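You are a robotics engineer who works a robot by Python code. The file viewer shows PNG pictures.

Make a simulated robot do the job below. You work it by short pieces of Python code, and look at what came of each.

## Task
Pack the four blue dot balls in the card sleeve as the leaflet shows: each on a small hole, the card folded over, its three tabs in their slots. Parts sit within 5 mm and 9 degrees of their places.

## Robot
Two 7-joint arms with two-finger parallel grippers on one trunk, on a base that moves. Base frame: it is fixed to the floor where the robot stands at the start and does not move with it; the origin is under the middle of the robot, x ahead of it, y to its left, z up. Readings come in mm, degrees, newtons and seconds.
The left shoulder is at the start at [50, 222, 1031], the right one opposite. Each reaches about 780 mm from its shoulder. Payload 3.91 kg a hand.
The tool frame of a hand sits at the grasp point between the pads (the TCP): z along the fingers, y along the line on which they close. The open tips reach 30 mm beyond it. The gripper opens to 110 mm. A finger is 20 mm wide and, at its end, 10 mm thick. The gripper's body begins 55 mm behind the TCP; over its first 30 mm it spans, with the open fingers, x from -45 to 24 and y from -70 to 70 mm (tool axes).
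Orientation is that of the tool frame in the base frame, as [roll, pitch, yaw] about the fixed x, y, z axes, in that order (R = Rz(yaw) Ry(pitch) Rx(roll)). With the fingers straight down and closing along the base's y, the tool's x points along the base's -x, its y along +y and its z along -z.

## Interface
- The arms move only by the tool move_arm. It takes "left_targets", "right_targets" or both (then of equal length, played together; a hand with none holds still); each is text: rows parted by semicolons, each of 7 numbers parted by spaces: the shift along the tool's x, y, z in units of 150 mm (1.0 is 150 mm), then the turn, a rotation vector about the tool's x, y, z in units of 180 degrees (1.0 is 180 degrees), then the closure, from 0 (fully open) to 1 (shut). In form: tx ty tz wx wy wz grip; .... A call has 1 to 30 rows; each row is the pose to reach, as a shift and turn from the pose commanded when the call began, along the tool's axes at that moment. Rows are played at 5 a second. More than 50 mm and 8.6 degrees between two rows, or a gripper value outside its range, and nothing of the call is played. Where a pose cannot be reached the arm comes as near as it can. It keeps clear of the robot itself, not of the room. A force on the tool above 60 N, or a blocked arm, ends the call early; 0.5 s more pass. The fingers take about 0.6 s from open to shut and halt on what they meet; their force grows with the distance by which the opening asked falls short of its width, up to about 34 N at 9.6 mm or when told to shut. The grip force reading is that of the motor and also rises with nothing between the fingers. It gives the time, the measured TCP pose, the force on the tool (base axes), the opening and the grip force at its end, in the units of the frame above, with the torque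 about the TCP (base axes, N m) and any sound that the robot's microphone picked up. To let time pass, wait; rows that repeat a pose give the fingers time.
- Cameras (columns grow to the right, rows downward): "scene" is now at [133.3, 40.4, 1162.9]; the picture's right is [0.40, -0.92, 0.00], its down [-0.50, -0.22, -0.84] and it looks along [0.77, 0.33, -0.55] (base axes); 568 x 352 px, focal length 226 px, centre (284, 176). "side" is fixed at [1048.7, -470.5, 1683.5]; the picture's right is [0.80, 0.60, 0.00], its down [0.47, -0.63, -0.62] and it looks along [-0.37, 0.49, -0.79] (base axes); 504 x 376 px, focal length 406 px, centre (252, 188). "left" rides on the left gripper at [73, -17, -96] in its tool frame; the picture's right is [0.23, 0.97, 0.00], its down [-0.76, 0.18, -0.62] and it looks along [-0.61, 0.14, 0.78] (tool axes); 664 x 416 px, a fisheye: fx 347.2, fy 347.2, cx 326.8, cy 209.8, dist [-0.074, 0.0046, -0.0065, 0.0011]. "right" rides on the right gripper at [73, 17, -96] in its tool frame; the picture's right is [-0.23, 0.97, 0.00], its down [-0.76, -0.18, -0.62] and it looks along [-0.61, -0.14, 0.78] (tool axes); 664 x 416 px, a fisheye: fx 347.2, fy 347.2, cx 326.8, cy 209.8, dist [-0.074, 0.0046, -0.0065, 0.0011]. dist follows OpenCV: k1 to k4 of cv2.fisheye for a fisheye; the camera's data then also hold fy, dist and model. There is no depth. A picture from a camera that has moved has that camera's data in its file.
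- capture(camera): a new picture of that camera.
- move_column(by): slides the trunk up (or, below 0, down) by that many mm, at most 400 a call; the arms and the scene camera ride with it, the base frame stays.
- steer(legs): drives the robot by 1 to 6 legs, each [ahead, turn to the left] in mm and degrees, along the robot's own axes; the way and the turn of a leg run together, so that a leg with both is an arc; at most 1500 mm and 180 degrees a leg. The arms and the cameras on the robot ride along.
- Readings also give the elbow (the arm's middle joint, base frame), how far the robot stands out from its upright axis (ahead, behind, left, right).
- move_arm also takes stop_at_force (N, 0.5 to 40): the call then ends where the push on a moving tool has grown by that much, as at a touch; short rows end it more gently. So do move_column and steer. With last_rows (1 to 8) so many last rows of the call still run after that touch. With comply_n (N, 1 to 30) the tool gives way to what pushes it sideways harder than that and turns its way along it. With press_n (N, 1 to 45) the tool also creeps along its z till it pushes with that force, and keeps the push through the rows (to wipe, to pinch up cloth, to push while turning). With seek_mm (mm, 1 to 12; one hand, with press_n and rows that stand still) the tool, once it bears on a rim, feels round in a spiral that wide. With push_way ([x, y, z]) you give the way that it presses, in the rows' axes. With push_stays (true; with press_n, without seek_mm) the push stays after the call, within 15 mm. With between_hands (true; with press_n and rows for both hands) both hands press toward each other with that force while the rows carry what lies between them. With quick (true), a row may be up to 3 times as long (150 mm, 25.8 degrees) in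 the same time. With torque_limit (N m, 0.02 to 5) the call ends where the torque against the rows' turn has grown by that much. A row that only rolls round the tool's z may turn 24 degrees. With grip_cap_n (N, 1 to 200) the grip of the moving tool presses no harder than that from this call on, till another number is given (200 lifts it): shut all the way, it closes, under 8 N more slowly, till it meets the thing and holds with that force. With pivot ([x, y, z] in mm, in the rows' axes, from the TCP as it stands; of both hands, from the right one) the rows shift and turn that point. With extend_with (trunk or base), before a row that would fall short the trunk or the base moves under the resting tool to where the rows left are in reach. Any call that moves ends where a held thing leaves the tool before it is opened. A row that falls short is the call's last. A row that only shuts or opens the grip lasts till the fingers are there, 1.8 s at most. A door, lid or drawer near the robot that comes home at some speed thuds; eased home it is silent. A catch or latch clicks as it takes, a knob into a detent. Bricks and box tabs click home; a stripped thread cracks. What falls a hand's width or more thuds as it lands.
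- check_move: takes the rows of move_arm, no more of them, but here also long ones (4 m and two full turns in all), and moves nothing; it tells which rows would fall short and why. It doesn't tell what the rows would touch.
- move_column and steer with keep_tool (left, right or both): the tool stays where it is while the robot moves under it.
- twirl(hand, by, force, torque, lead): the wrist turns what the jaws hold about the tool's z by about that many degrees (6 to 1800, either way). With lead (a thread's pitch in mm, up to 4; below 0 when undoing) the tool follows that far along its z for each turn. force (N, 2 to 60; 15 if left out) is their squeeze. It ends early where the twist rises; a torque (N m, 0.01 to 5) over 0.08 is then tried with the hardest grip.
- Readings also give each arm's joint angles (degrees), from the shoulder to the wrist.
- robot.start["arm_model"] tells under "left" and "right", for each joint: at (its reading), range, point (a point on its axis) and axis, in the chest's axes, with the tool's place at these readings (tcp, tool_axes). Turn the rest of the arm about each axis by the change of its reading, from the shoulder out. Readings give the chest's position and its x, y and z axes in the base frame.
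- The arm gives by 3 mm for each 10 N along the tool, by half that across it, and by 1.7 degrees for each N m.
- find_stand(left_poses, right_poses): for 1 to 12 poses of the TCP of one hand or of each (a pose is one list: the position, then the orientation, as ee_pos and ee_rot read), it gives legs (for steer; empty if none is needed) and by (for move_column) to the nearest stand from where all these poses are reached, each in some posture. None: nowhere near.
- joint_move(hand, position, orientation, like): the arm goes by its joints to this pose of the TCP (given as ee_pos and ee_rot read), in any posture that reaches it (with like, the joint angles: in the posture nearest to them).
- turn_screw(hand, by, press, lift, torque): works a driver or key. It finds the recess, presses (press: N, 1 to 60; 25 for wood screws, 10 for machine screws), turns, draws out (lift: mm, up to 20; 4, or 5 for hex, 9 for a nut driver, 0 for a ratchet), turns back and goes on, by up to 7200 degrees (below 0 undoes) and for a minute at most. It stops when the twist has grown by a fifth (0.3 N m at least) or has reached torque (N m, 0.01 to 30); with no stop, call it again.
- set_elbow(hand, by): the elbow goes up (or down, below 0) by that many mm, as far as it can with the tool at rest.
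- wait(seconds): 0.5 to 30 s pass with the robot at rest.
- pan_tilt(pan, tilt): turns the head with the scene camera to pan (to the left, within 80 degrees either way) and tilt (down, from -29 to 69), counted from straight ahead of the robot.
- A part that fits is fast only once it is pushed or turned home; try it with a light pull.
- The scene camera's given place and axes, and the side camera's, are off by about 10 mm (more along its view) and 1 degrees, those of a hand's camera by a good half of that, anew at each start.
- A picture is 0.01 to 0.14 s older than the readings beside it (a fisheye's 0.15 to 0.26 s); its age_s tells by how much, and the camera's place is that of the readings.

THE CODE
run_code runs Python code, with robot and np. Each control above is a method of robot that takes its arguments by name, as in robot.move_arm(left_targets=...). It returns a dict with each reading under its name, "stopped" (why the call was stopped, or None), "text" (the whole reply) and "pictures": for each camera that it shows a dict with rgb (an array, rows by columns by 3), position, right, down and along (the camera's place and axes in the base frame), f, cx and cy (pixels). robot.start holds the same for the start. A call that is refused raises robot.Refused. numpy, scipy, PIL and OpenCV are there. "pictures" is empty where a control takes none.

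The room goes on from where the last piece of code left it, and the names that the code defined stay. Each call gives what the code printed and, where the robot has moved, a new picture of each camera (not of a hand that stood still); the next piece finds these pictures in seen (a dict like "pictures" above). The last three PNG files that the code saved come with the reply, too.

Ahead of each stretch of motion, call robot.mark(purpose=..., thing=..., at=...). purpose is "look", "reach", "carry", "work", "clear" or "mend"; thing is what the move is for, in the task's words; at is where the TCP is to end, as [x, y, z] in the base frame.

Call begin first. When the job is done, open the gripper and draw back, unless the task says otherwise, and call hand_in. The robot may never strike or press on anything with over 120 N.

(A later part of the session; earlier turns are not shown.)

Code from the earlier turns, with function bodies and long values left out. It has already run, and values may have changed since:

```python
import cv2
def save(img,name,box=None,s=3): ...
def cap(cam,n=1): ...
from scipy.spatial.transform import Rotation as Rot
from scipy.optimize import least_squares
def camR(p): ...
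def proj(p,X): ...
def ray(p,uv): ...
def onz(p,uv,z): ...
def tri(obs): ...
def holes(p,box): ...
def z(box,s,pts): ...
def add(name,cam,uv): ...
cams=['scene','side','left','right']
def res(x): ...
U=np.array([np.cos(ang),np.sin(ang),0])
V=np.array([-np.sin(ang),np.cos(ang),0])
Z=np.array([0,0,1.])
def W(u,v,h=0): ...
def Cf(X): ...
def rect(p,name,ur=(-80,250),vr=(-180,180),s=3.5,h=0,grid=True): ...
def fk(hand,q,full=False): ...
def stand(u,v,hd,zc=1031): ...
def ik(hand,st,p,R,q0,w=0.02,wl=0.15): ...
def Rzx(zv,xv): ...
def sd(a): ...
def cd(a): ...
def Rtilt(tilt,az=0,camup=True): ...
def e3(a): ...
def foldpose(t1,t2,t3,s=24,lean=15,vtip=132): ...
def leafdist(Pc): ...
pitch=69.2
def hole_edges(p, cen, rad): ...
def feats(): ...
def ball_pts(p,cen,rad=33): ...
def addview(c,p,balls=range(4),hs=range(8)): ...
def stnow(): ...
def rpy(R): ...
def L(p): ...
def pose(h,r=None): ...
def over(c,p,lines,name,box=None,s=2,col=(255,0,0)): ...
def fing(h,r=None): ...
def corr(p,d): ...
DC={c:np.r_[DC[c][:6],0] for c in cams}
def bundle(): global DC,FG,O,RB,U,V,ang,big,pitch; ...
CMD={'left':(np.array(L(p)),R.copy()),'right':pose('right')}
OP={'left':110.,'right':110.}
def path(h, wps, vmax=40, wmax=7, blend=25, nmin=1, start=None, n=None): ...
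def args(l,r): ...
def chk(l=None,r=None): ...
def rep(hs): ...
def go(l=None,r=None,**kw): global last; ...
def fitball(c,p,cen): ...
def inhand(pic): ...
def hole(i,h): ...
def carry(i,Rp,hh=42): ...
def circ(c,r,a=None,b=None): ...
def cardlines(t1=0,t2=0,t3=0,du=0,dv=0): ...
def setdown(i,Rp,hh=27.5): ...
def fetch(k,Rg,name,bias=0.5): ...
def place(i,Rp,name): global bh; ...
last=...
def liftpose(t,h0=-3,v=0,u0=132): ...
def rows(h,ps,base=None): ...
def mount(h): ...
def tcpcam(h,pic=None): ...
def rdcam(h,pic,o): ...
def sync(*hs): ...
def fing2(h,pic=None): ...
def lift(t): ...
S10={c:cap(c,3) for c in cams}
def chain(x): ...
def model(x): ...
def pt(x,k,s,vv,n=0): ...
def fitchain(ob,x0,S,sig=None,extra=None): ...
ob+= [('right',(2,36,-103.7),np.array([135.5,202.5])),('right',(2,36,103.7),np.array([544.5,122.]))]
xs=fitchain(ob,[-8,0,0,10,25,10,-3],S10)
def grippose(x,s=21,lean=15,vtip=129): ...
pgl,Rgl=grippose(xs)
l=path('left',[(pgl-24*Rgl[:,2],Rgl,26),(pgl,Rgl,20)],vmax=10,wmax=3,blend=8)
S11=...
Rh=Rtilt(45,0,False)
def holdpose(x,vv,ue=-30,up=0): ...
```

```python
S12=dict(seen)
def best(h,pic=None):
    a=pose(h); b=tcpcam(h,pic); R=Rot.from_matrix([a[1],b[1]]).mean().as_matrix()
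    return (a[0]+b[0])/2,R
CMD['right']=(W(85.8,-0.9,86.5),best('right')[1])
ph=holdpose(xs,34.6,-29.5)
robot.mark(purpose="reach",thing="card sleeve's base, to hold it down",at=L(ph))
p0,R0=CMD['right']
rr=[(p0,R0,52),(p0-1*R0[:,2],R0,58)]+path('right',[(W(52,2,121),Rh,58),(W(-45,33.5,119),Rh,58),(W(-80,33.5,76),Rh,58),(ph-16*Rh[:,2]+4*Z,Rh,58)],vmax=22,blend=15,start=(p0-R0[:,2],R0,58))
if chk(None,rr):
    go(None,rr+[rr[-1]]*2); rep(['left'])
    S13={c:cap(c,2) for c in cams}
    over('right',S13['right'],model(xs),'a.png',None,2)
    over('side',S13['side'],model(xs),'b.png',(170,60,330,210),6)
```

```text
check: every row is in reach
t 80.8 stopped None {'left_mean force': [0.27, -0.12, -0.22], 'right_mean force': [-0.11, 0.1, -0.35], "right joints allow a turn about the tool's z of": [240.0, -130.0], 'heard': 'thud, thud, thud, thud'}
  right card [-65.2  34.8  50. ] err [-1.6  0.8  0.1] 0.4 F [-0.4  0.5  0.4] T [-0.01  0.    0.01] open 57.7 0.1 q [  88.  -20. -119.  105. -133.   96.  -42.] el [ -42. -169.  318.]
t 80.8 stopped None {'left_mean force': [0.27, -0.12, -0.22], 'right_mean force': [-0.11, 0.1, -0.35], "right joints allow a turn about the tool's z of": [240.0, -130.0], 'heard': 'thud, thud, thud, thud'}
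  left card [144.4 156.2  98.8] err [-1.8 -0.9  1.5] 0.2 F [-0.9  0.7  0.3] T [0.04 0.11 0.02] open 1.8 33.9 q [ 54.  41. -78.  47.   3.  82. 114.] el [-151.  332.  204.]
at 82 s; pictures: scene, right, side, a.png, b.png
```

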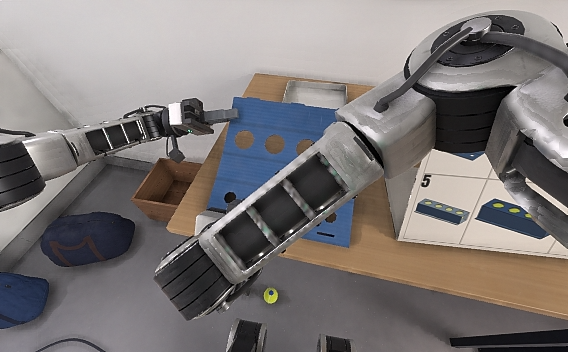

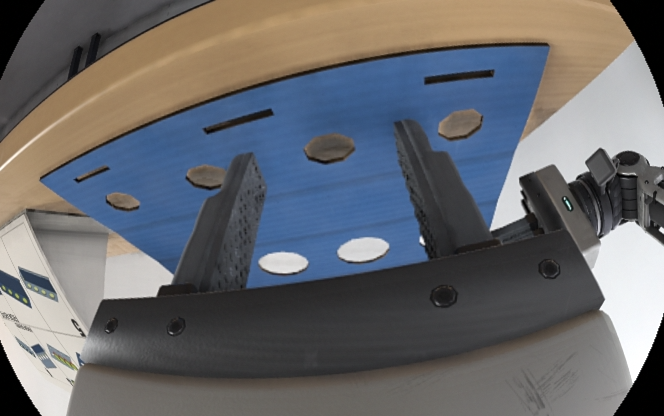

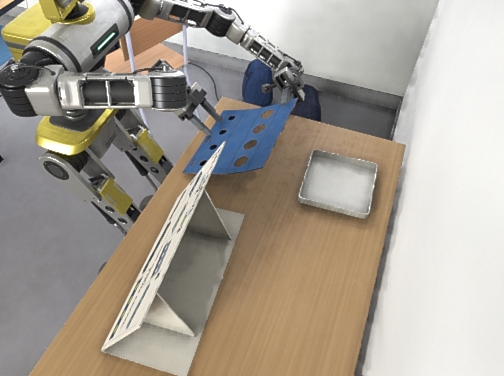

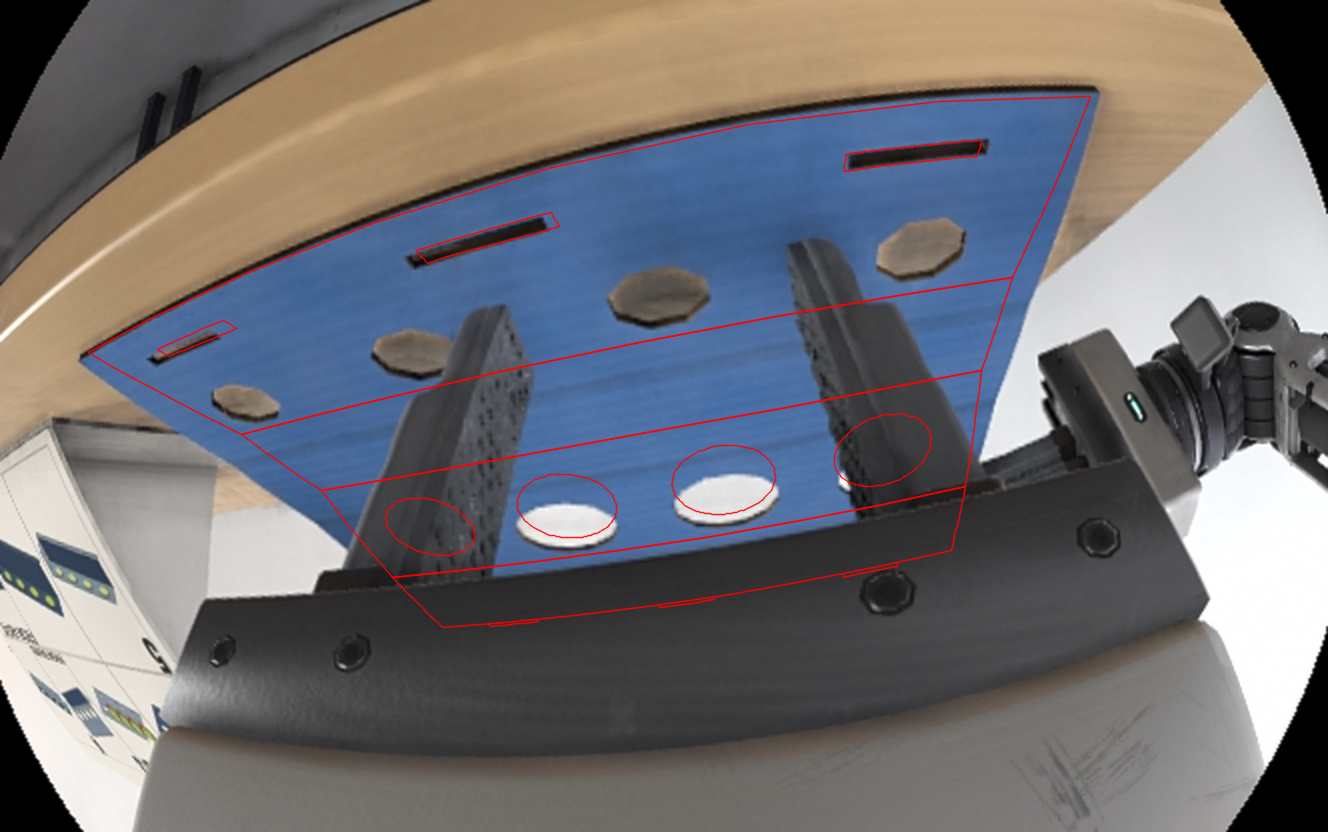

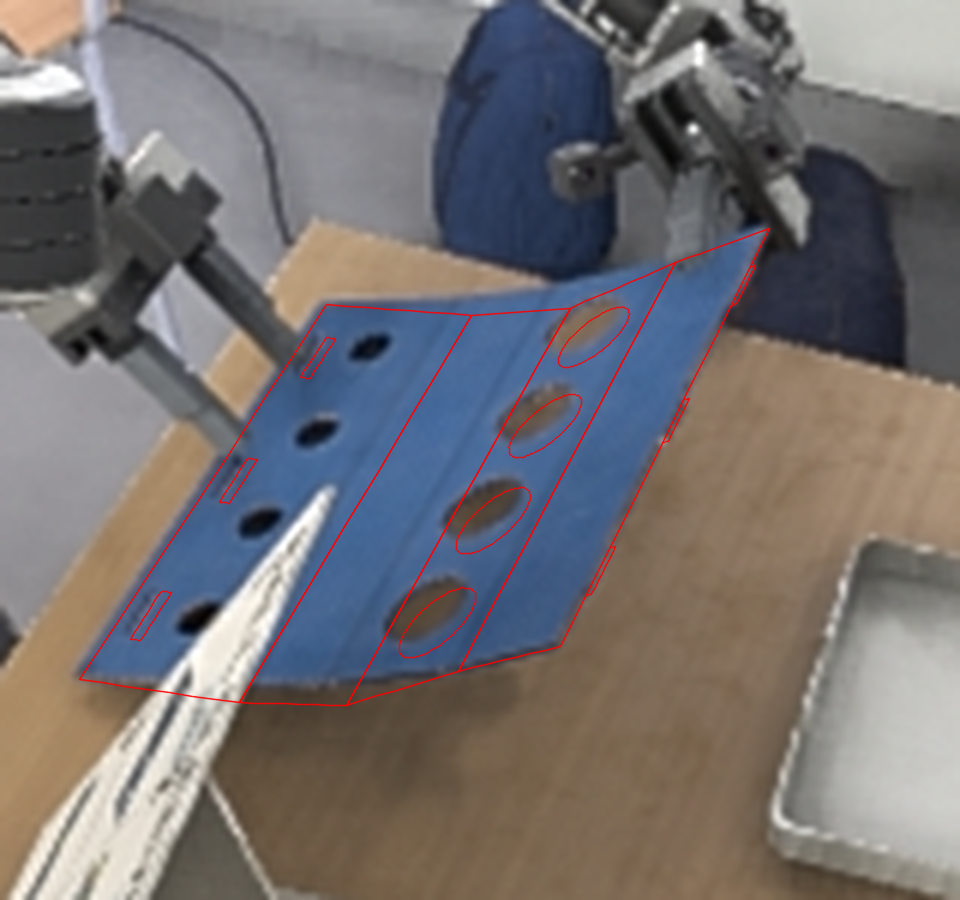

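```python
def yellow(p):
    im=p['rgb'].astype(float); s=im[...,1]-im[...,2]-2.5*np.maximum(0,im[...,0]-im[...,1])
    n,l,st,ce=cv2.connectedComponentsWithStats(((s>45)&(im[...,1]>=im[...,0])).astype(np.uint8))
    return [(ce[i]+0.5,int(st[i,4])) for i in range(1,n) if st[i,4]>=4]
def floorballs(S):
    for c in S:
        q=corr(S[c],DC[c])
        for uv,a in yellow(S[c]):
            X=onz(q,uv,33)[0]; print(c,uv.round(),a,'base',X.round()[:2],'card',Cf(X).round()[:2])
floorballs(S13); print()
S14={c:cap(c) for c in cams}; floorballs(S14)
ob=[]
for a,uv in zip([(0,0,146),(0,0,-146),(0,52,103.7),(0,52,34.6),(0,52,-103.7),(2,36,34.6),(2,36,-34.6),(0,16,100,1.2),(0,16,0,1.2),(0,16,-100,1.2)],z((0,0),2,[(1098,90),(80,357),(921,249),(659,296),(246,403),(726,500),(567,527),(916,153),(477,242),(185,348)])): ob.append(('right',a,np.array(uv)))
for a,uv in zip([(3,58,-146),(3,58,146),(2,36,-103.7),(2,36,-34.6),(2,36,34.6),(2,36,103.7),(0,52,103.7),(0,52,34.6),(0,52,-34.6)],z((170,60),6,[(558,645),(767,228),(425,609),(484,509),(537,416),(586,329),(369,348),(317,433),(259,522)])): ob.append(('side',a,np.array(uv)))
xs1=fitchain(ob,[-8,0,0,23,1,7,6],S13)
save(S14['side']['rgb'],'a.png',(0,0,300,376),3)
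save(S14['scene']['rgb'],'b.png',None,2)
save(S14['left']['rgb'],'c.png',None,1.5)
```

```text
scene [428. 203.] 5 base [1276. -382.] card [ 638. -763.]
scene [498. 205.] 33 base [1454. -753.] card [  708. -1170.]
scene [449. 210.] 4 base [1286. -494.] card [ 616. -875.]
scene [514. 210.] 37 base [1459. -836.] card [  690. -1251.]
scene [528. 216.] 14 base [1454. -903.] card [  667. -1313.]
scene [270. 296.] 176 base [391. 215.] card [-53.  51.]
side [ 45. 142.] 20 base [-885.  145.] card [-1299.   330.]
side [ 53. 142.] 7 base [-850.  171.] card [-1258.   346.]
right [ 17. 296.] 8 base [-21836.  25724.] card [-14516.  30638.]
right [ 52. 296.] 4 base [-21694.  20028.] card [-15926.  25117.]
right [ 25. 301.] 11 base [-14542.  16417.] card [-10023.  19700.]
right [ 67. 363.] 41 base [-2582.  2765.] card [-2221.  3313.]

scene [429. 203.] 4 base [1275. -383.] card [ 637. -765.]
scene [498. 205.] 32 base [1455. -753.] card [  709. -1170.]
scene [449. 210.] 4 base [1285. -494.] card [ 616. -874.]
scene [515. 210.] 34 base [1459. -837.] card [  690. -1251.]
scene [528. 216.] 12 base [1454. -903.] card [  667. -1313.]
scene [271. 296.] 154 base [392. 209.] card [-53.  45.]
side [ 48. 142.] 30 base [-874.  153.] card [-1286.   335.]
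side [ 72. 149.] 7 base [-722.  203.] card [-1127.   342.]
right [  4. 288.] 4 base [-306684.  389148.] card [-189965.  457760.]
right [ 10. 292.] 4 base [-46298.  56744.] card [-29635.  67135.]
right [ 17. 296.] 8 base [-21836.  25724.] card [-14516.  30638.]
right [ 52. 296.] 4 base [-21694.  20028.] card [-15926.  25117.]
right [ 25. 301.] 10 base [-14714.  16617.] card [-10135.  19939.]
right [ 66. 363.] 41 base [-2588.  2775.] card [-2224.  3324.]
fit [-11.5  -1.8   0.2  21.7  -3.   18.9  -6.2] res [-2.4 -0.7  0.8 -2.4 -0.3  0.9  0.2  0.5  0.2 -1.1  0.2  0.  -0.3 -0.6  1.2  0.1 -0.7 -0.3 -0.5 -1.7  0.6 -0.1  0.2 -0.4  0.5 -0.1 -0.1 -0.4 -0.3 -0.7 -0.4
 -1.   0.  -0.1 -0.1 -0.2  0.2  0.  -0.1 -0.   0.  -0.  -0.1  0.2 -0.2]
at 82 s; pictures: a.png, b.png, c.png
```

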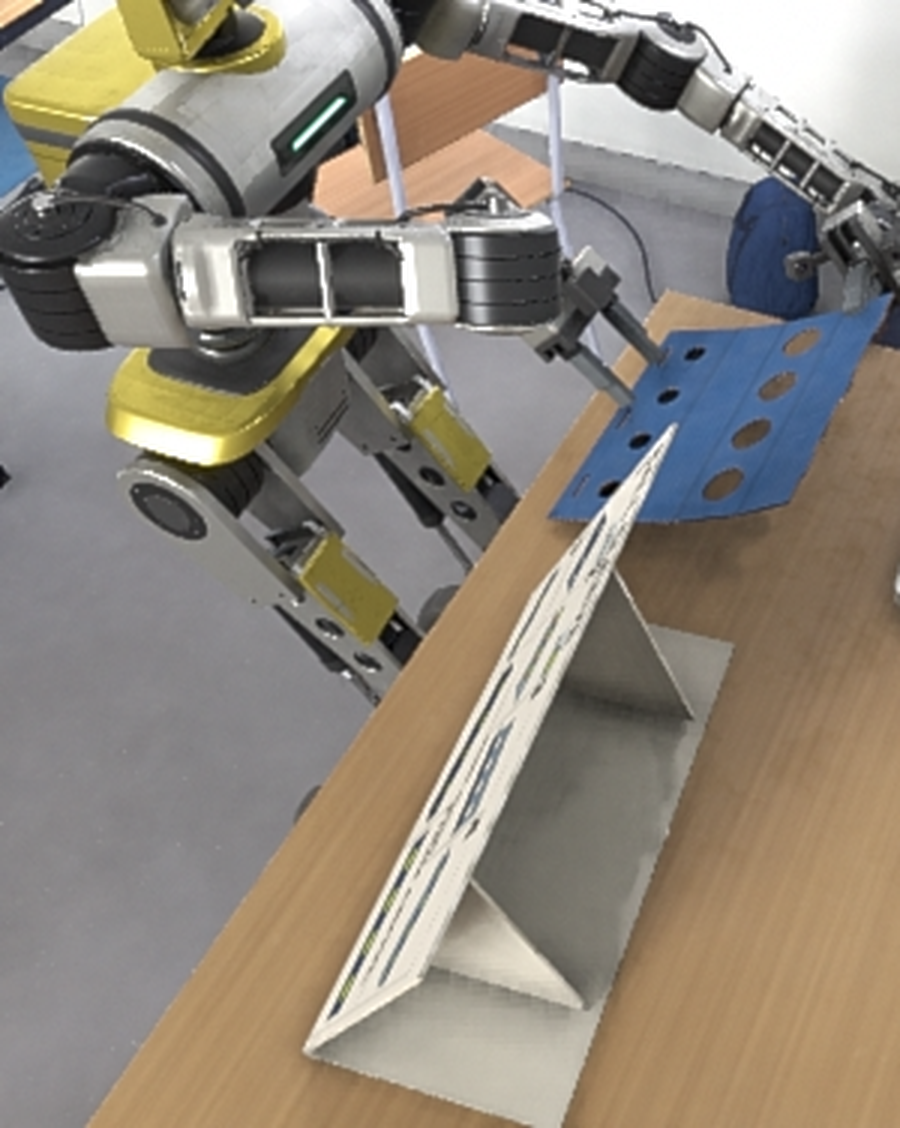

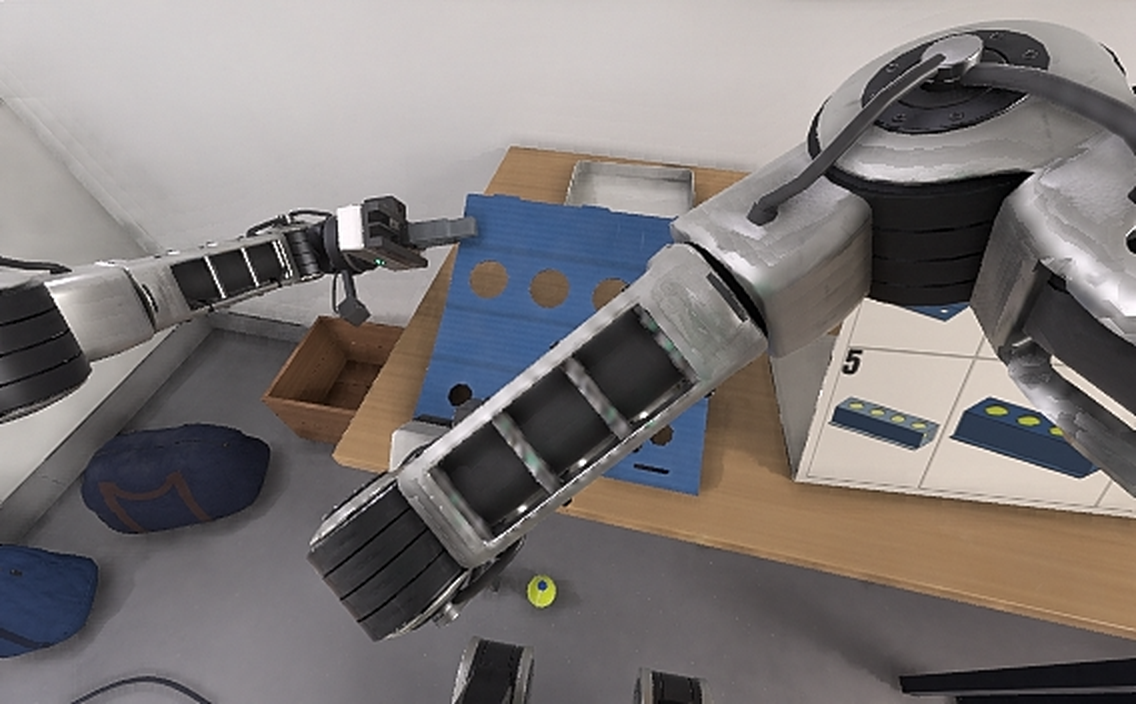

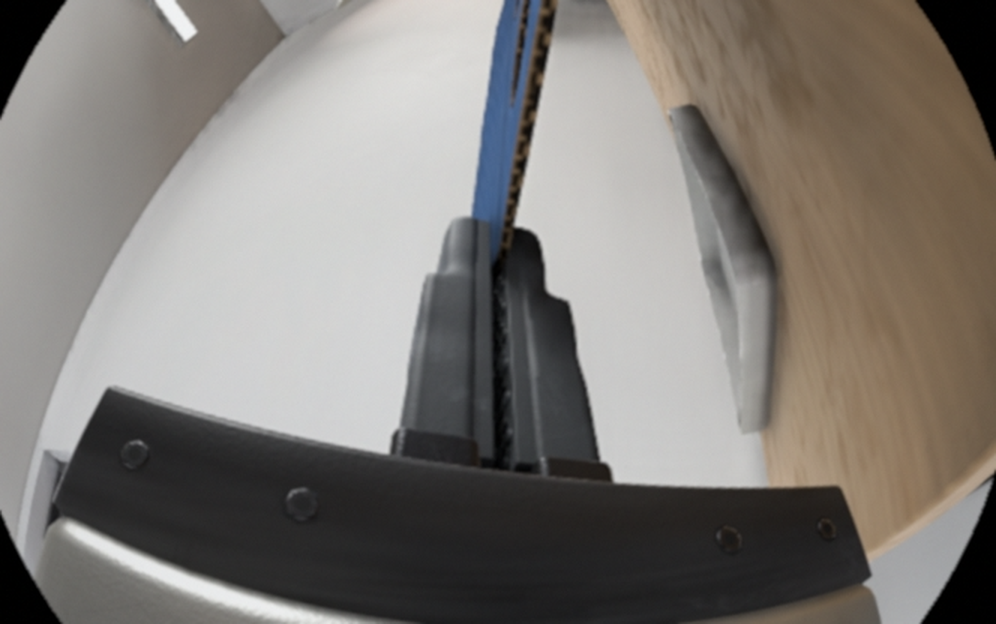

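```python
def linedist(q,A,B,uv):
    g=proj(q,np.linspace(A,B,60)); d=np.linalg.norm(g-uv,axis=1); i=min(max(np.argmin(d),1),58)
    t=g[i+1]-g[i-1]; t/=np.linalg.norm(t); w=uv-g[i]; return t[0]*w[1]-t[1]*w[0]
def gripres(x,p,R,wp=1.0,wa=1.0):
    a,b=grippose(x); return np.r_[(a-p)/wp,np.degrees(Rot.from_matrix(b@R.T).as_rotvec())/wa]
ob2=ob+[('side',a,np.array(uv)) for a,uv in zip([(1,0,146),(2,0,146),(2,0,-146)],z((170,60),6,[(452,298),(556,284),(325,684)]))]
xs1=fitchain(ob2,[-8,0,0,23,3,6,6],S13,extra=lambda x:gripres(x,pgl,Rgl,1.5,1.5))
over('right',S13['right'],model(xs1),'a.png',None,2)
over('side',S13['side'],model(xs1),'b.png',(170,60,330,210),6)
over('left',S13['left'],model(xs1),'c.png',(240,0,460,220),4)
for nm,S in (('open',S11),('shut',S12),('now',S13)):
    q=corr(S['left'],DC['left']); p,R=tcpcam('left',S['left']); im=S['left']['rgb'].astype(float); pts=[]
    for row in range(4,135,18):
        g=im[row,330:440].mean(1); k=np.where(g>140)[0]; k=k[k>np.argmin(g[:95])][0] if nm=='now' else np.where(g<120)[0][np.where(g<120)[0]<(88-row*0.42)].max()+1
        d=ray(q,(330+k,row+.5))[0]; t=(W(0,145)-q['position'])@V/(d@V); pts.append(Cf(q['position']+t*d))
    pts=np.array(pts); print(nm,pts[:,[0,2]].round(1).tolist(),np.degrees(np.arctan(np.polyfit(pts[:,0],pts[:,2],1)[0])).round(1))
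```

```text
fit [-11.6  -1.8   0.2  21.7   2.6   3.2  10.3] res [-2.3 -0.7  0.5 -2.4 -0.3  0.9  0.1  0.4  0.  -1.2  0.1  0.  -0.1 -0.7  1.2  0.  -0.8 -0.5 -0.7 -1.7  0.9  0.   0.5 -0.3  0.9  0.1  0.3 -0.3  0.1 -0.6  0.
 -0.9 -0.  -0.1 -0.1 -0.2  0.1  0.   0.9 -0.7 -0.2 -0.2  0.7 -0.6 -0.1 -0.   0.  -0.  -0.  -0.1  0.1  0.1  0.   0.6  0.1 -0.2  0.2]
open [[88.7, 51.1], [92.9, 54.3], [97.2, 58.1], [101.6, 61.7], [106.2, 65.2], [111.0, 69.1], [116.1, 73.3], [121.5, 77.7]] 39.0
shut [[88.4, 52.2], [92.7, 55.4], [97.0, 58.7], [101.3, 62.6], [106.0, 66.2], [110.8, 69.9], [115.9, 74.1], [121.3, 78.6]] 38.8
now [[89.7, 51.9], [91.6, 62.5], [96.2, 65.3], [100.9, 68.2], [105.8, 71.2], [111.0, 74.1], [116.6, 77.2], [122.5, 80.8]] 36.2
at 82 s; pictures: a.png, b.png, c.png
```

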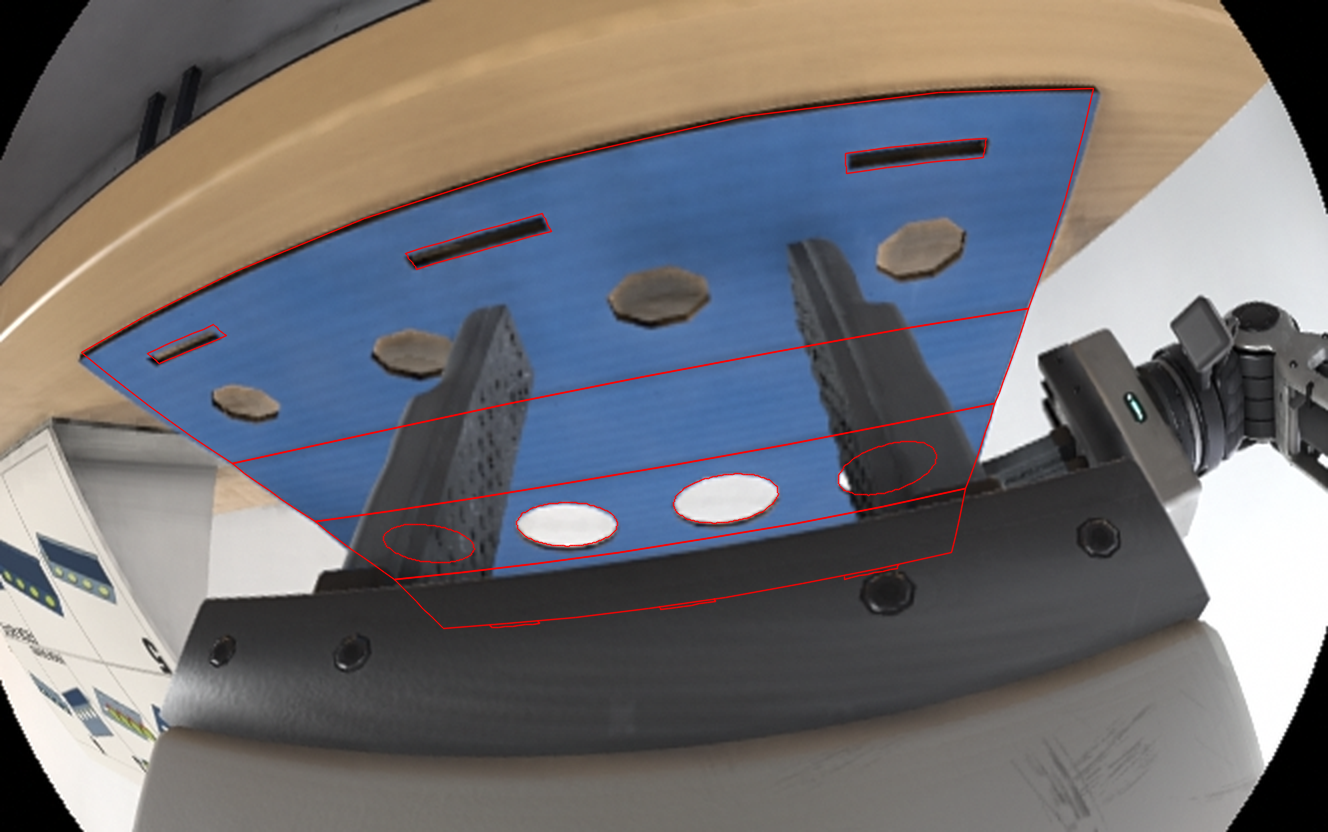

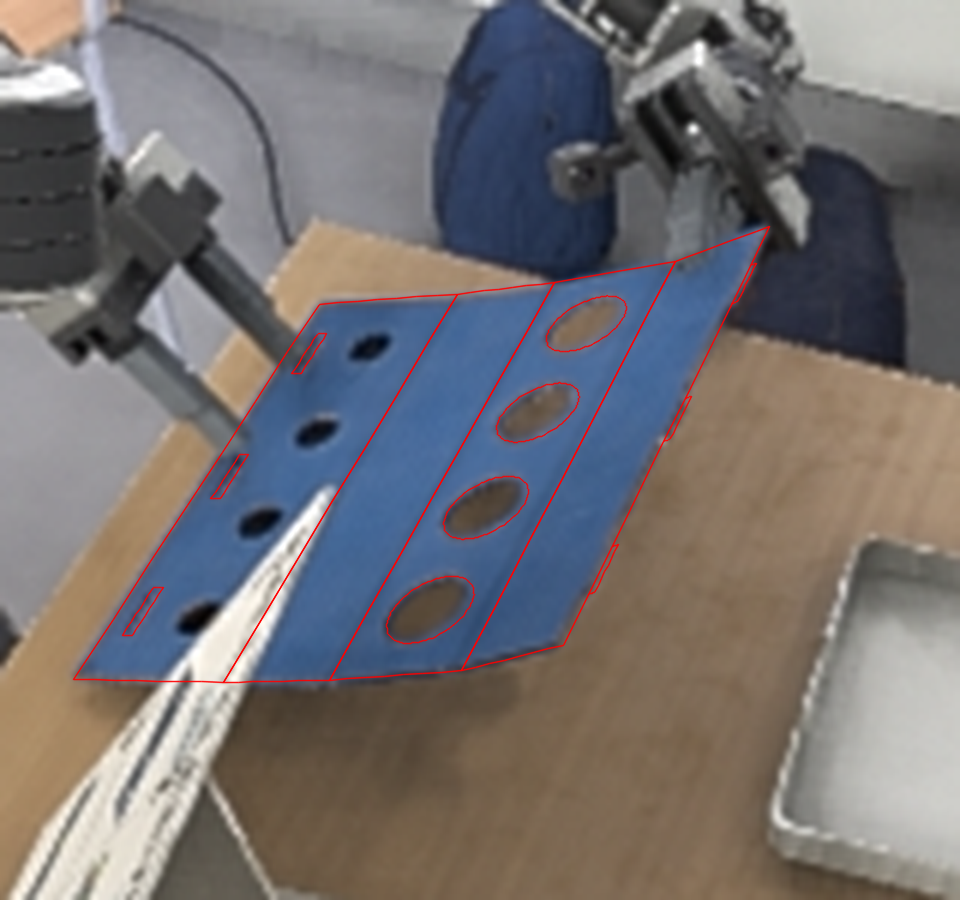

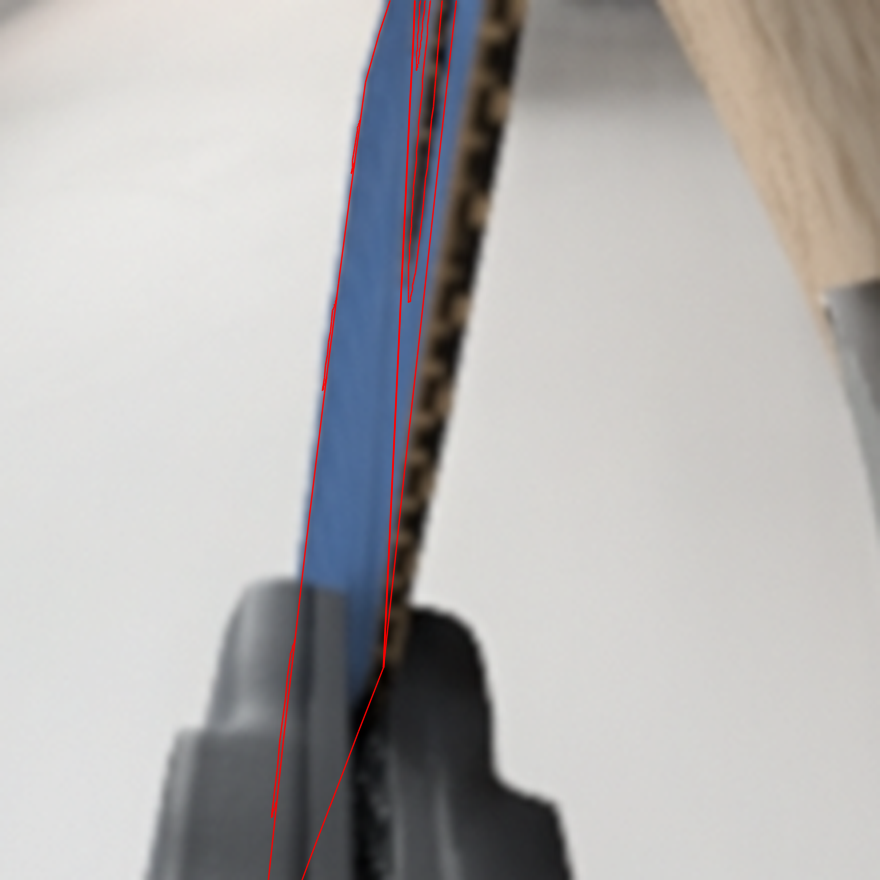

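```python
xa=np.array([-11.6,-1.5,0,21.7,1.8,6.5,7.5]); xb=xa+[8,19.5,0,0,0,0,0]
print('grip model',(grippose(xa)[0]-pgl).round(1))
CMD['left']=(pgl,Rgl); CMD['right']=best('right')
def wallhold(x,up=0,vv=52): return pt(x,1,36,vv,1.25)+up*Z-10*Rh[:,0]-30*Rh[:,2]
def ease(n): t=np.linspace(0,1,n+1)[1:]; return t-np.sin(2*np.pi*t)/(2*np.pi)*0.8
xc=np.array([0,18,0,0,0,45,10.])
r0=CMD['right'][0]
l=[(*grippose(xa+(xb-xa)*t),0) for t in ease(7)]+[(*grippose(xb+(xc-xb)*t),0) for t in ease(12)]
rr=[(r0+(wallhold(xb,6)-r0)*t,Rh,58) for t in ease(7)]+[(wallhold(xb+(xc-xb)*t,6-3.5*min(1,3*t)),Rh,58) for t in ease(12)]
def lowest(p,R):
    c=np.array([[x,y,zz] for x in (-45,24) for y in (-70,70) for zz in (-55,-85)])@R.T+p; c=Cf(c); i=np.argmin(c[:,2])
    return c[i].round(),Cf(p+R@[73,-17,-96]).round()
print(lowest(*l[-1][:2]),lowest(*grippose([0,18,0,0,0,80,12])))
if chk(l,rr):
    robot.mark(purpose="mend",thing="card sleeve, base laid flat again",at=L(l[-1][0]))
    go(l+[l[-1]]*3,rr+[rr[-1]]*3)
    S15={c:cap(c) for c in cams}
    over('side',S15['side'],model(xc),'b.png',(170,60,330,210),6); over('right',S15['right'],model(xc),'a.png',None,2)
```

```text
grip model [-0.6 -0.3  3. ]
(array([186., 252., -15.]), array([ 85., 250.,  -7.])) (array([ 39., 252.,  37.]), array([ 94., 250., -12.]))
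check: left hand would fall short: row 15, 16, 17, 18, 19 (row 15: the arm is stretched; short by 4.0 mm and 2.0 degrees; the last pose is in reach with the trunk moved by -150.0 mm; with extend_with the robot looks for a place from which the rows are in reach)
at 82 s; pictures: scene, side
```

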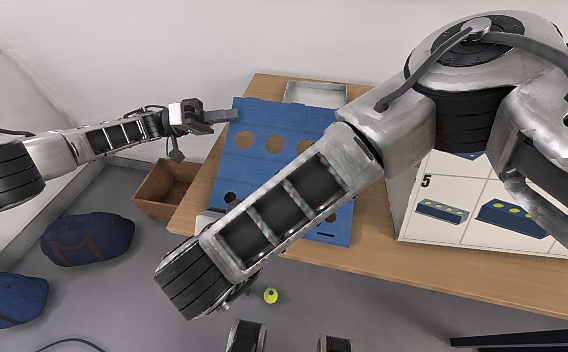

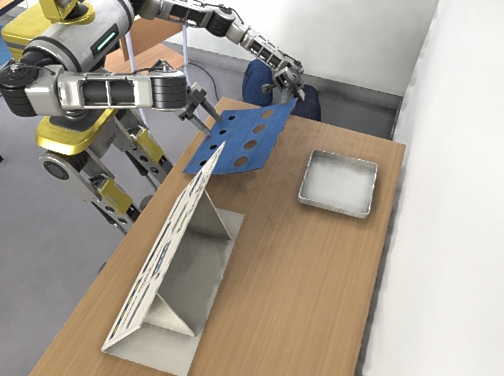

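```python
xa=np.array([-11.6,-1.5,0,21.7,1.2,5.6,9.0]); off=pgl-grippose(xa)[0]; print(off.round(1))
xb=xa+[0,19.5,0,0,0,0,0]; xc=np.array([-11.6,18,0,0,0,62,10.])
def gp(x,o=0,k=0): p,R=grippose(x); return (p+k*off,R,o)
l=[gp(xa+(xb-xa)*t,0,1-t) for t in ease(7)]+[gp(xb+(xc-xb)*t) for t in ease(14)]
rr=[(r0+(wallhold(xb,7)-r0)*t,Rh,58) for t in ease(7)]+[(wallhold(xb+(xc-xb)*t,7-5*min(1,3*t)),Rh,58) for t in ease(14)]
for t2 in (62,55,45):
    p,R=grippose([-11.6,18,0,0,0,t2,0]); print(t2,end=' '); chk([l[10],l[-1],(p,R,0),(p-25*R[:,2],R,0)])
if chk(l,rr):
    robot.mark(purpose="mend",thing="card sleeve, base laid flat again",at=L(l[-1][0]))
    go(l+[l[-1]]*3,rr+[rr[-1]]*3)
    S15={c:cap(c) for c in cams}
    over('side',S15['side'],model(xc),'b.png',(170,60,330,210),6); over('right',S15['right'],model(xc),'a.png',None,2)
```

```text
[-0.6 -0.  -0.8]
62 check: every row is in reach
55 check: every row is in reach
45 check: left hand would fall short: row 4 (row 4: the arm is stretched; short by 9.0 mm and 0.0 degrees; the last pose is in reach with the trunk moved by -100.0 mm; with extend_with the robot looks for a place from which the rows are in reach)
check: every row is in reach
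t 86.9 stopped None {'left_mean force': [0.08, 0.61, 0.32], 'right_mean force': [0.0, 0.1, 2.3], "left joints allow a turn about the tool's z of": [260.0, -90.0], "right joints allow a turn about the tool's z of": [250.0, -120.0]}
  left card [119.8 176.4  78.4] err [-2.1 -0.1  2.3] 0.3 F [ 0.4  0.6 -0.5] T [-0.09  0.14  0.04] open 1.8 34.3 q [ 52.  33. -74.  28.  -0. 101.  80.] el [-134.  299.  178.]
  right card [46.6 71.4 31.4] err [-0.   1.4 -0.1] 0.3 F [ 1.1 -0.1  2.7] T [ 0.06 -0.07 -0.05] open 57.6 0.1 q [  84.  -17. -118.   83. -137.   81.  -61.] el [ -39. -181.  297.]
at 87 s; pictures: scene, right, left, side, b.png, a.png
```

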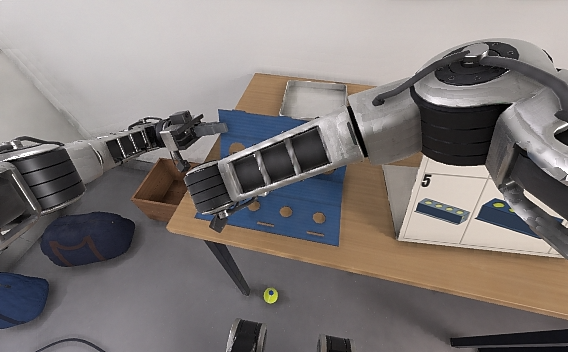

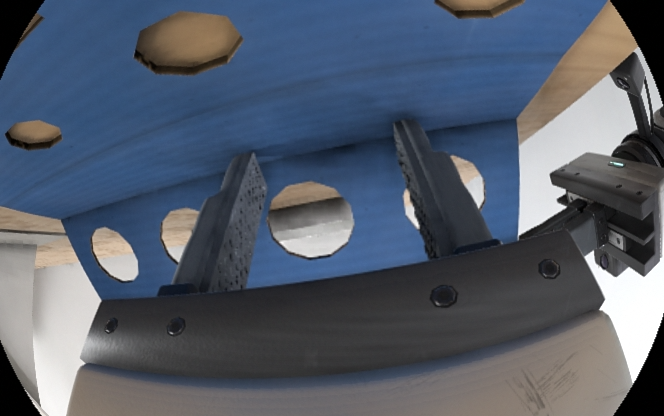

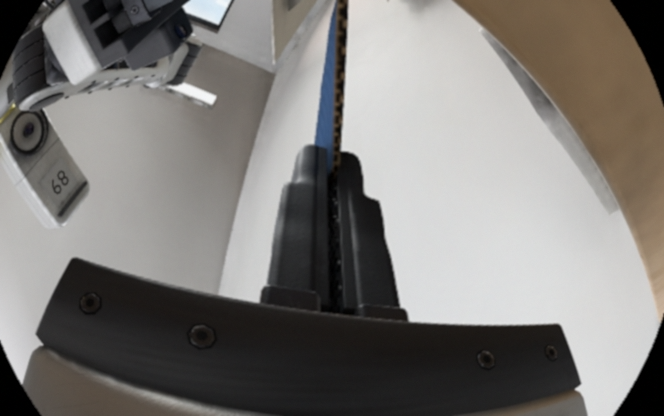

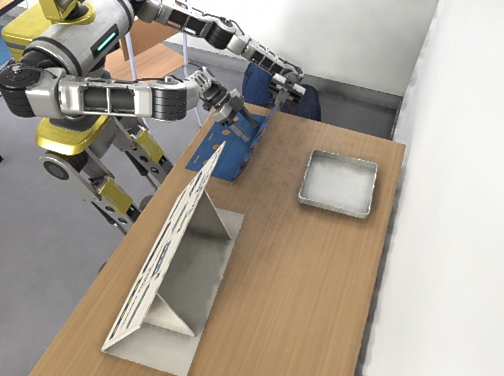

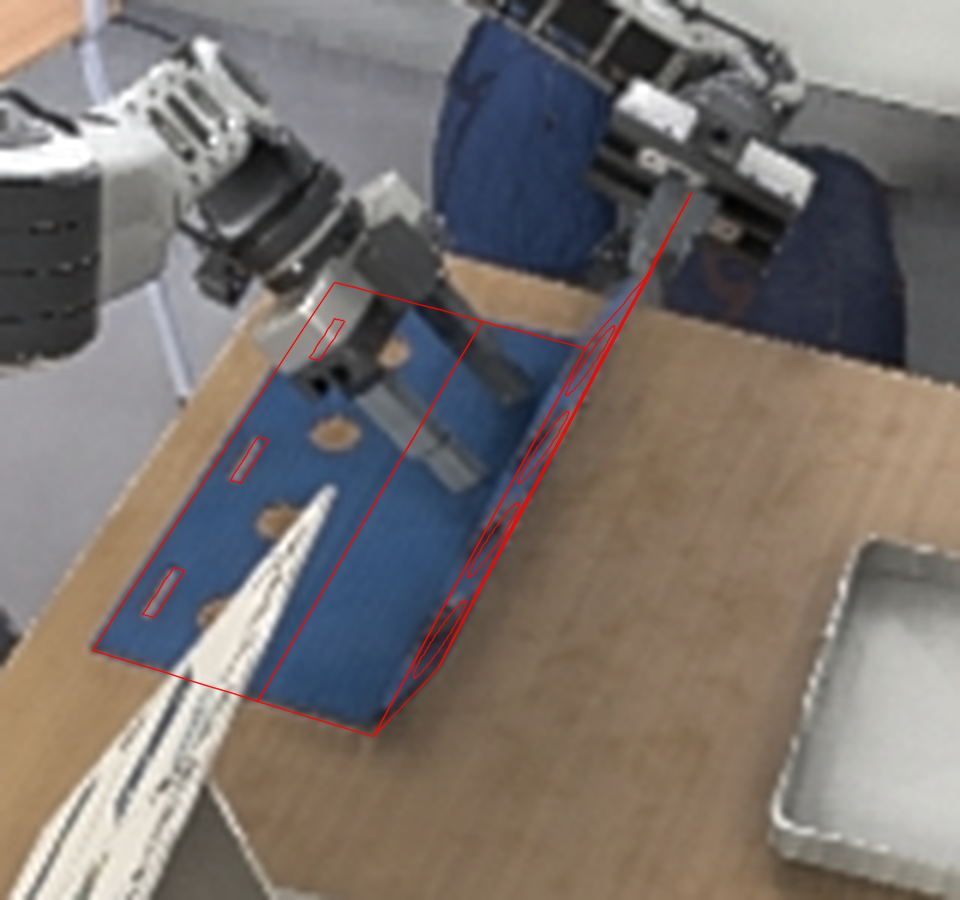

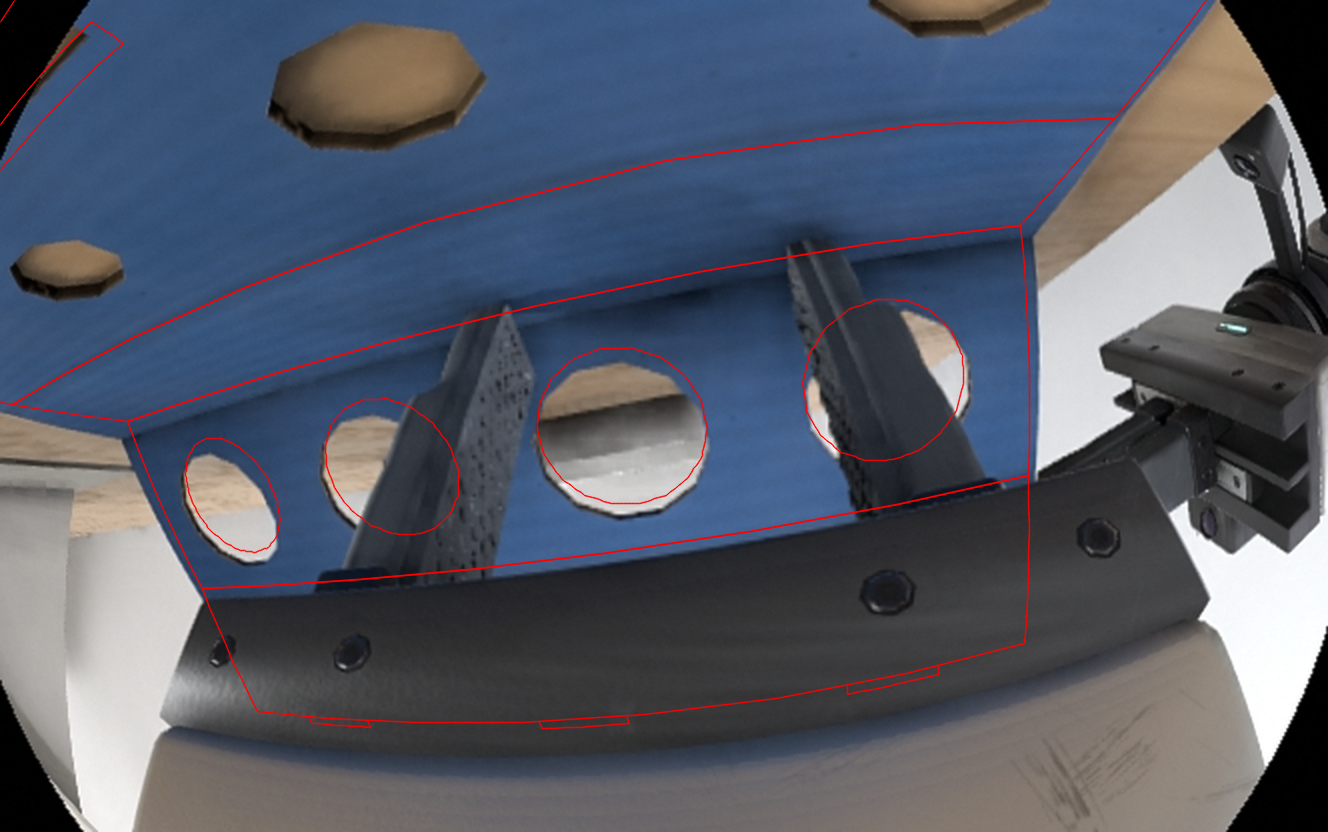

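```python
xd=np.array([-11.6,18,0,0,0,78,13.])
robot.mark(purpose="mend",thing="card sleeve, second crease pre-bent",at=L(gp(xd)[0]))
l=[(gp(xc+(xd-xc)*t)[0]-2*t*Z,gp(xc+(xd-xc)*t)[1],0) for t in ease(5)]
rr=[(CMD['right'][0]-2*t*Z,Rh,58) for t in ease(5)]
go(l+[l[-1]]*3,rr+[rr[-1]]*3)
S16={c:cap(c) for c in cams}
robot.mark(purpose="clear",thing="card sleeve",at=L(gp(xd)[0]))
go([(*CMD['left'],o) for o in (15,35,55,75,95)])
S17={c:cap(c) for c in cams}
over('side',S17['side'],model(xc),'b.png',(170,60,330,210),6)
```

```text
t 88.6 stopped None {'left_mean force': [0.33, -0.36, 2.83], 'right_mean force': [-0.04, -0.29, 0.0], "left joints allow a turn about the tool's z of": [240.0, -120.0], "right joints allow a turn about the tool's z of": [250.0, -120.0]}
  left card [ 97.  174.6  82.4] err [-1.3 -1.8  0.8] 0.4 F [ 0.4 -0.5  2.8] T [-0.02  0.17  0.01] open 1.8 33.8 q [ 50.  36. -72.  34.  -3. 103.  62.] el [-148.  309.  182.]
  right card [45.8 69.6 30.1] err [-0.3 -0.5  0.6] 0.3 F [-0.2 -0.1 -0.2] T [-0.03 -0.01  0.02] open 57.7 0.0 q [  84.  -17. -118.   82. -137.   81.  -61.] el [ -39. -184.  296.]
t 90.8 stopped None {'left_mean force': [0.57, 0.26, -0.1], 'right_mean force': [-0.64, 0.41, 1.65], "left joints allow a turn about the tool's z of": [240.0, -120.0]}
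  left card [ 97.2 174.7  82.2] err [-1.1 -1.6  0.6] 0.4 F [ 1.1  0.2 -0.5] T [0.04 0.06 0.04] open 95.3 0.1 q [ 50.  36. -72.  34.  -4. 104.  62.] el [-144.  312.  181.]
at 91 s; pictures: scene, left, side, b.png
```

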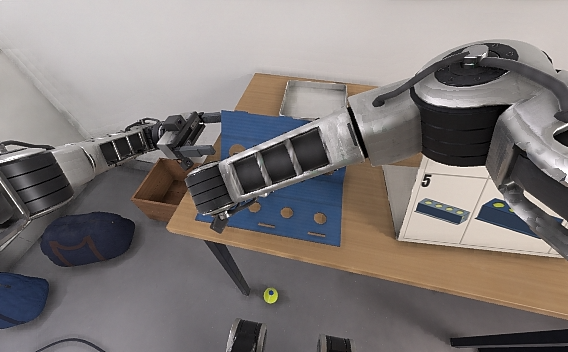

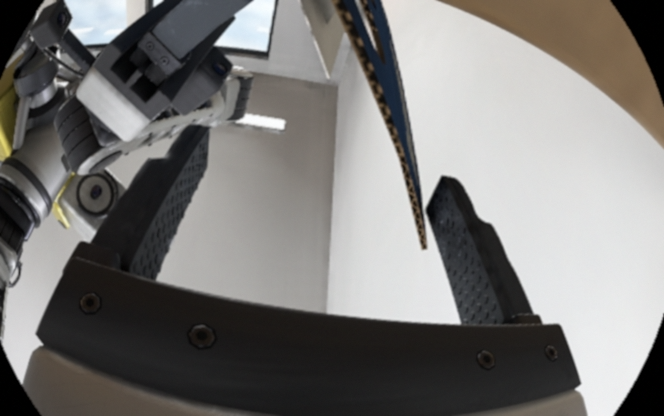

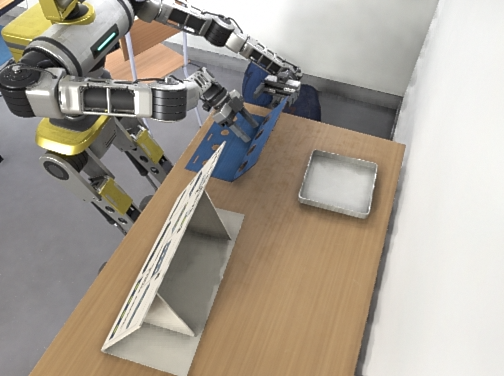

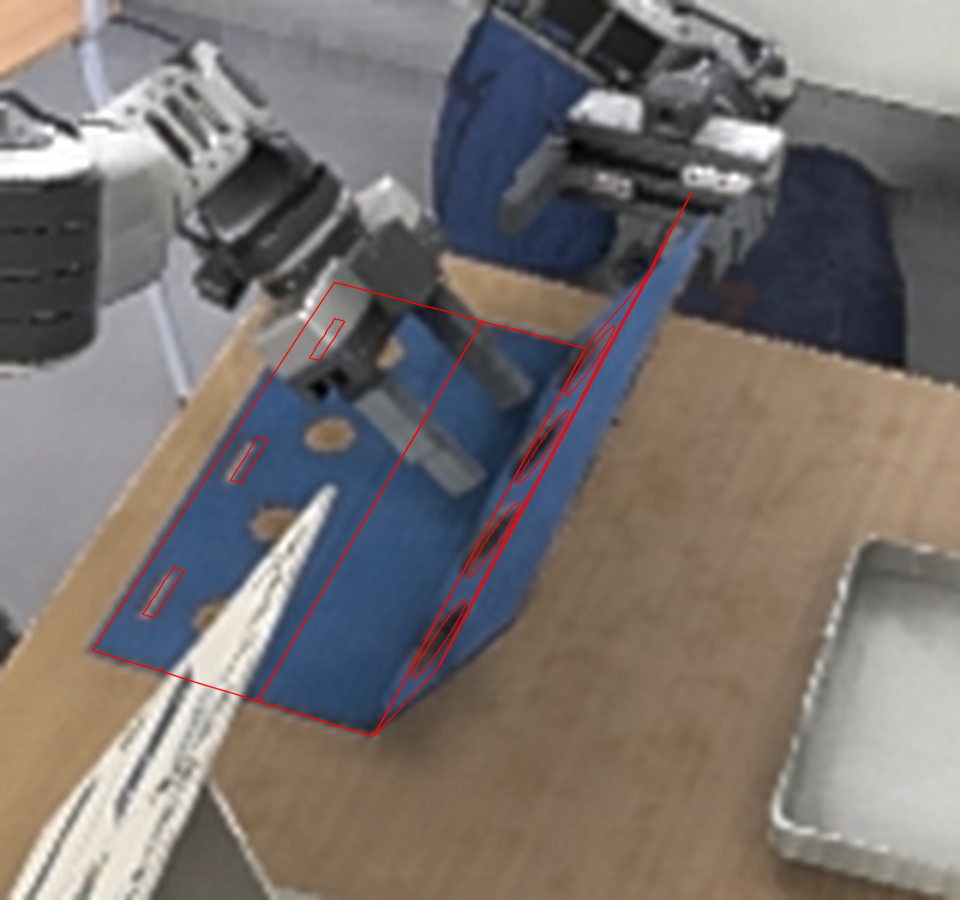

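```python
def sync(*hs):
    for h in hs: CMD[h]=best(h)
def jway(h,p,R,like,o1,n=6,show=True):
    q0=np.array(last[h+'_joint angles']); q1,e,el=ik(h,stnow(),p,R,np.array(like,float)); c,Rc=stnow(); wp=[]
    if show: print(h,q0.round(),'->',q1.round(),round(e,1))
    for t in np.linspace(0,1,n+1)[1:-1]:
        a,b=fk(h,q0+(q1-q0)*t); wp.append((Rc@a+c,Rc@b,OP[h]+(o1-OP[h])*t))
    return wp+[(p,R,o1)]
def simpath(h,ps,step=3,frame=None):
    frame=frame or Cf; q=np.array(last[h+'_joint angles']); t,_=mount(h)
    for p,R,o in ps[::step]+[ps[-1]]:
        q,e,el=ik(h,stnow(),p,R,q); print(' tcp',frame(p).round(),'cam',frame(p+R@t).round(),'wr',frame(p-190*R[:,2]).round(),'el',frame(el).round(),q.round(),round(e,1))
sync('left','right')
p0,R0=CMD['left']
wl=jway('left',W(-60,300,130),Rtilt(0,-25),[85,50,-90,110,-90,75,0],95,n=4)
wl=[(p0+32*V+10*Z,R0,105)]+[(W(*a),w[1],95) for a,w in zip([(70,235,100),(30,260,110),(-15,283,120),(-60,300,130)],wl)]
l=path('left',wl,vmax=42,wmax=7.8)
p0,R0=CMD['right']
wr=[(W(15,50,105),R0,58),(W(-30,-30,150),Rtilt(20,-30,False),70),(W(-90,-110,160),Rtilt(0,90),85),(W(-135,-170,160),Rtilt(0,20),95)]
rr=path('right',wr,vmax=42,wmax=7.9); print(len(l),len(rr))
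simpath('left',l); simpath('right',rr); chk(l[:30],rr[:30])
```

```text
left [ 50.  36. -72.  34.  -4. 104.  62.] -> [ 86.  86. -90. 122. -92.  87.   8.] 0.0
21 26
 tcp [ 97. 185.  85.] cam [ 83. 260. -10.] wr [100. 369.  37.] el [-142.  308.  184.] [ 52.  35. -74.  31.  -2. 106.  61.] 0.2
 tcp [ 84. 221.  96.] cam [ 98. 312.  16.] wr [117. 408.  86.] el [-123.  313.  219.] [ 62.  37. -92.  24.  -2. 115.  49.] 1.4
 tcp [ 64. 239. 102.] cam [114. 339.  53.] wr [126. 412. 147.] el [-123.  340.  274.] [  76.   42. -114.   37.   -7.  110.   30.] 0.2
 tcp [ 38. 255. 108.] cam [116. 348.  98.] wr [113. 398. 207.] el [-144.  369.  334.] [  93.   50. -127.   57.  -19.   98.   17.] 0.0
 tcp [  9. 270. 115.] cam [104. 341. 144.] wr [ 81. 373. 258.] el [-186.  397.  364.] [ 104.   59. -127.   77.  -40.   88.   13.] 0.0
 tcp [-20. 285. 121.] cam [ 76. 322. 186.] wr [ 30. 341. 295.] el [-237.  420.  372.] [ 113.   70. -127.   97.  -62.   83.   12.] 0.0
 tcp [-49. 296. 128.] cam [ 33. 294. 217.] wr [-34. 309. 316.] el [-291.  435.  357.] [ 119.   81. -125.  115.  -83.   84.   10.] 0.0
 tcp [-60. 300. 130.] cam [ 13. 285. 226.] wr [-60. 300. 320.] el [-313.  438.  347.] [ 120.   86. -125.  122.  -91.   85.    8.] 0.0
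 tcp [42. 68. 41.] cam [-78.  84.  57.] wr [-93.  67. 175.] el [ -41. -204.  260.] [  76.  -13. -109.   85. -146.   89.  -68.] 0.1
 tcp [  5.  33. 115.] cam [-110.   62.  142.] wr [-116.   43.  260.] el [ -25. -223.  324.] [  89.   -9. -103.  101. -129.   97.  -59.] 0.0
 tcp [-21. -15. 141.] cam [-112.   44.  198.] wr [-95.  15. 314.] el [ -19. -258.  369.] [  97.   -2. -100.  106. -104.   96.  -45.] 0.0
 tcp [-45. -50. 152.] cam [-102.   28.  227.] wr [-85. -19. 336.] el [ -16. -297.  372.] [ 97.   6. -96. 111. -94.  95. -27.] 0.0
 tcp [-67. -80. 156.] cam [-88.   4. 243.] wr [-84. -60. 344.] el [ -17. -340.  365.] [ 96.  14. -93. 119. -89.  93.  -5.] 0.0
 tcp [ -89. -109.  160.] cam [-73. -34. 255.] wr [ -90. -107.  350.] el [ -26. -388.  357.] [ 94.  23. -91. 127. -87.  89.  16.] 0.0
 tcp [-105. -129.  160.] cam [-61. -69. 256.] wr [-105. -129.  350.] el [ -34. -409.  359.] [ 95.  28. -91. 133. -86.  88.  41.] 0.1
 tcp [-120. -149.  160.] cam [ -55. -111.  256.] wr [-120. -149.  350.] el [ -41. -427.  361.] [ 95.  32. -91. 138. -86.  88.  66.] 0.1
 tcp [-134. -168.  160.] cam [ -60. -156.  256.] wr [-134. -168.  350.] el [ -50. -444.  363.] [ 96.  35. -92. 143. -85.  87.  89.] 0.1
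 tcp [-135. -170.  160.] cam [ -61. -161.  256.] wr [-135. -170.  350.] el [ -51. -446.  364.] [ 96.  36. -92. 143. -85.  87.  91.] 0.1
check: every row is in reach
at 91 s; pictures: scene, side
```

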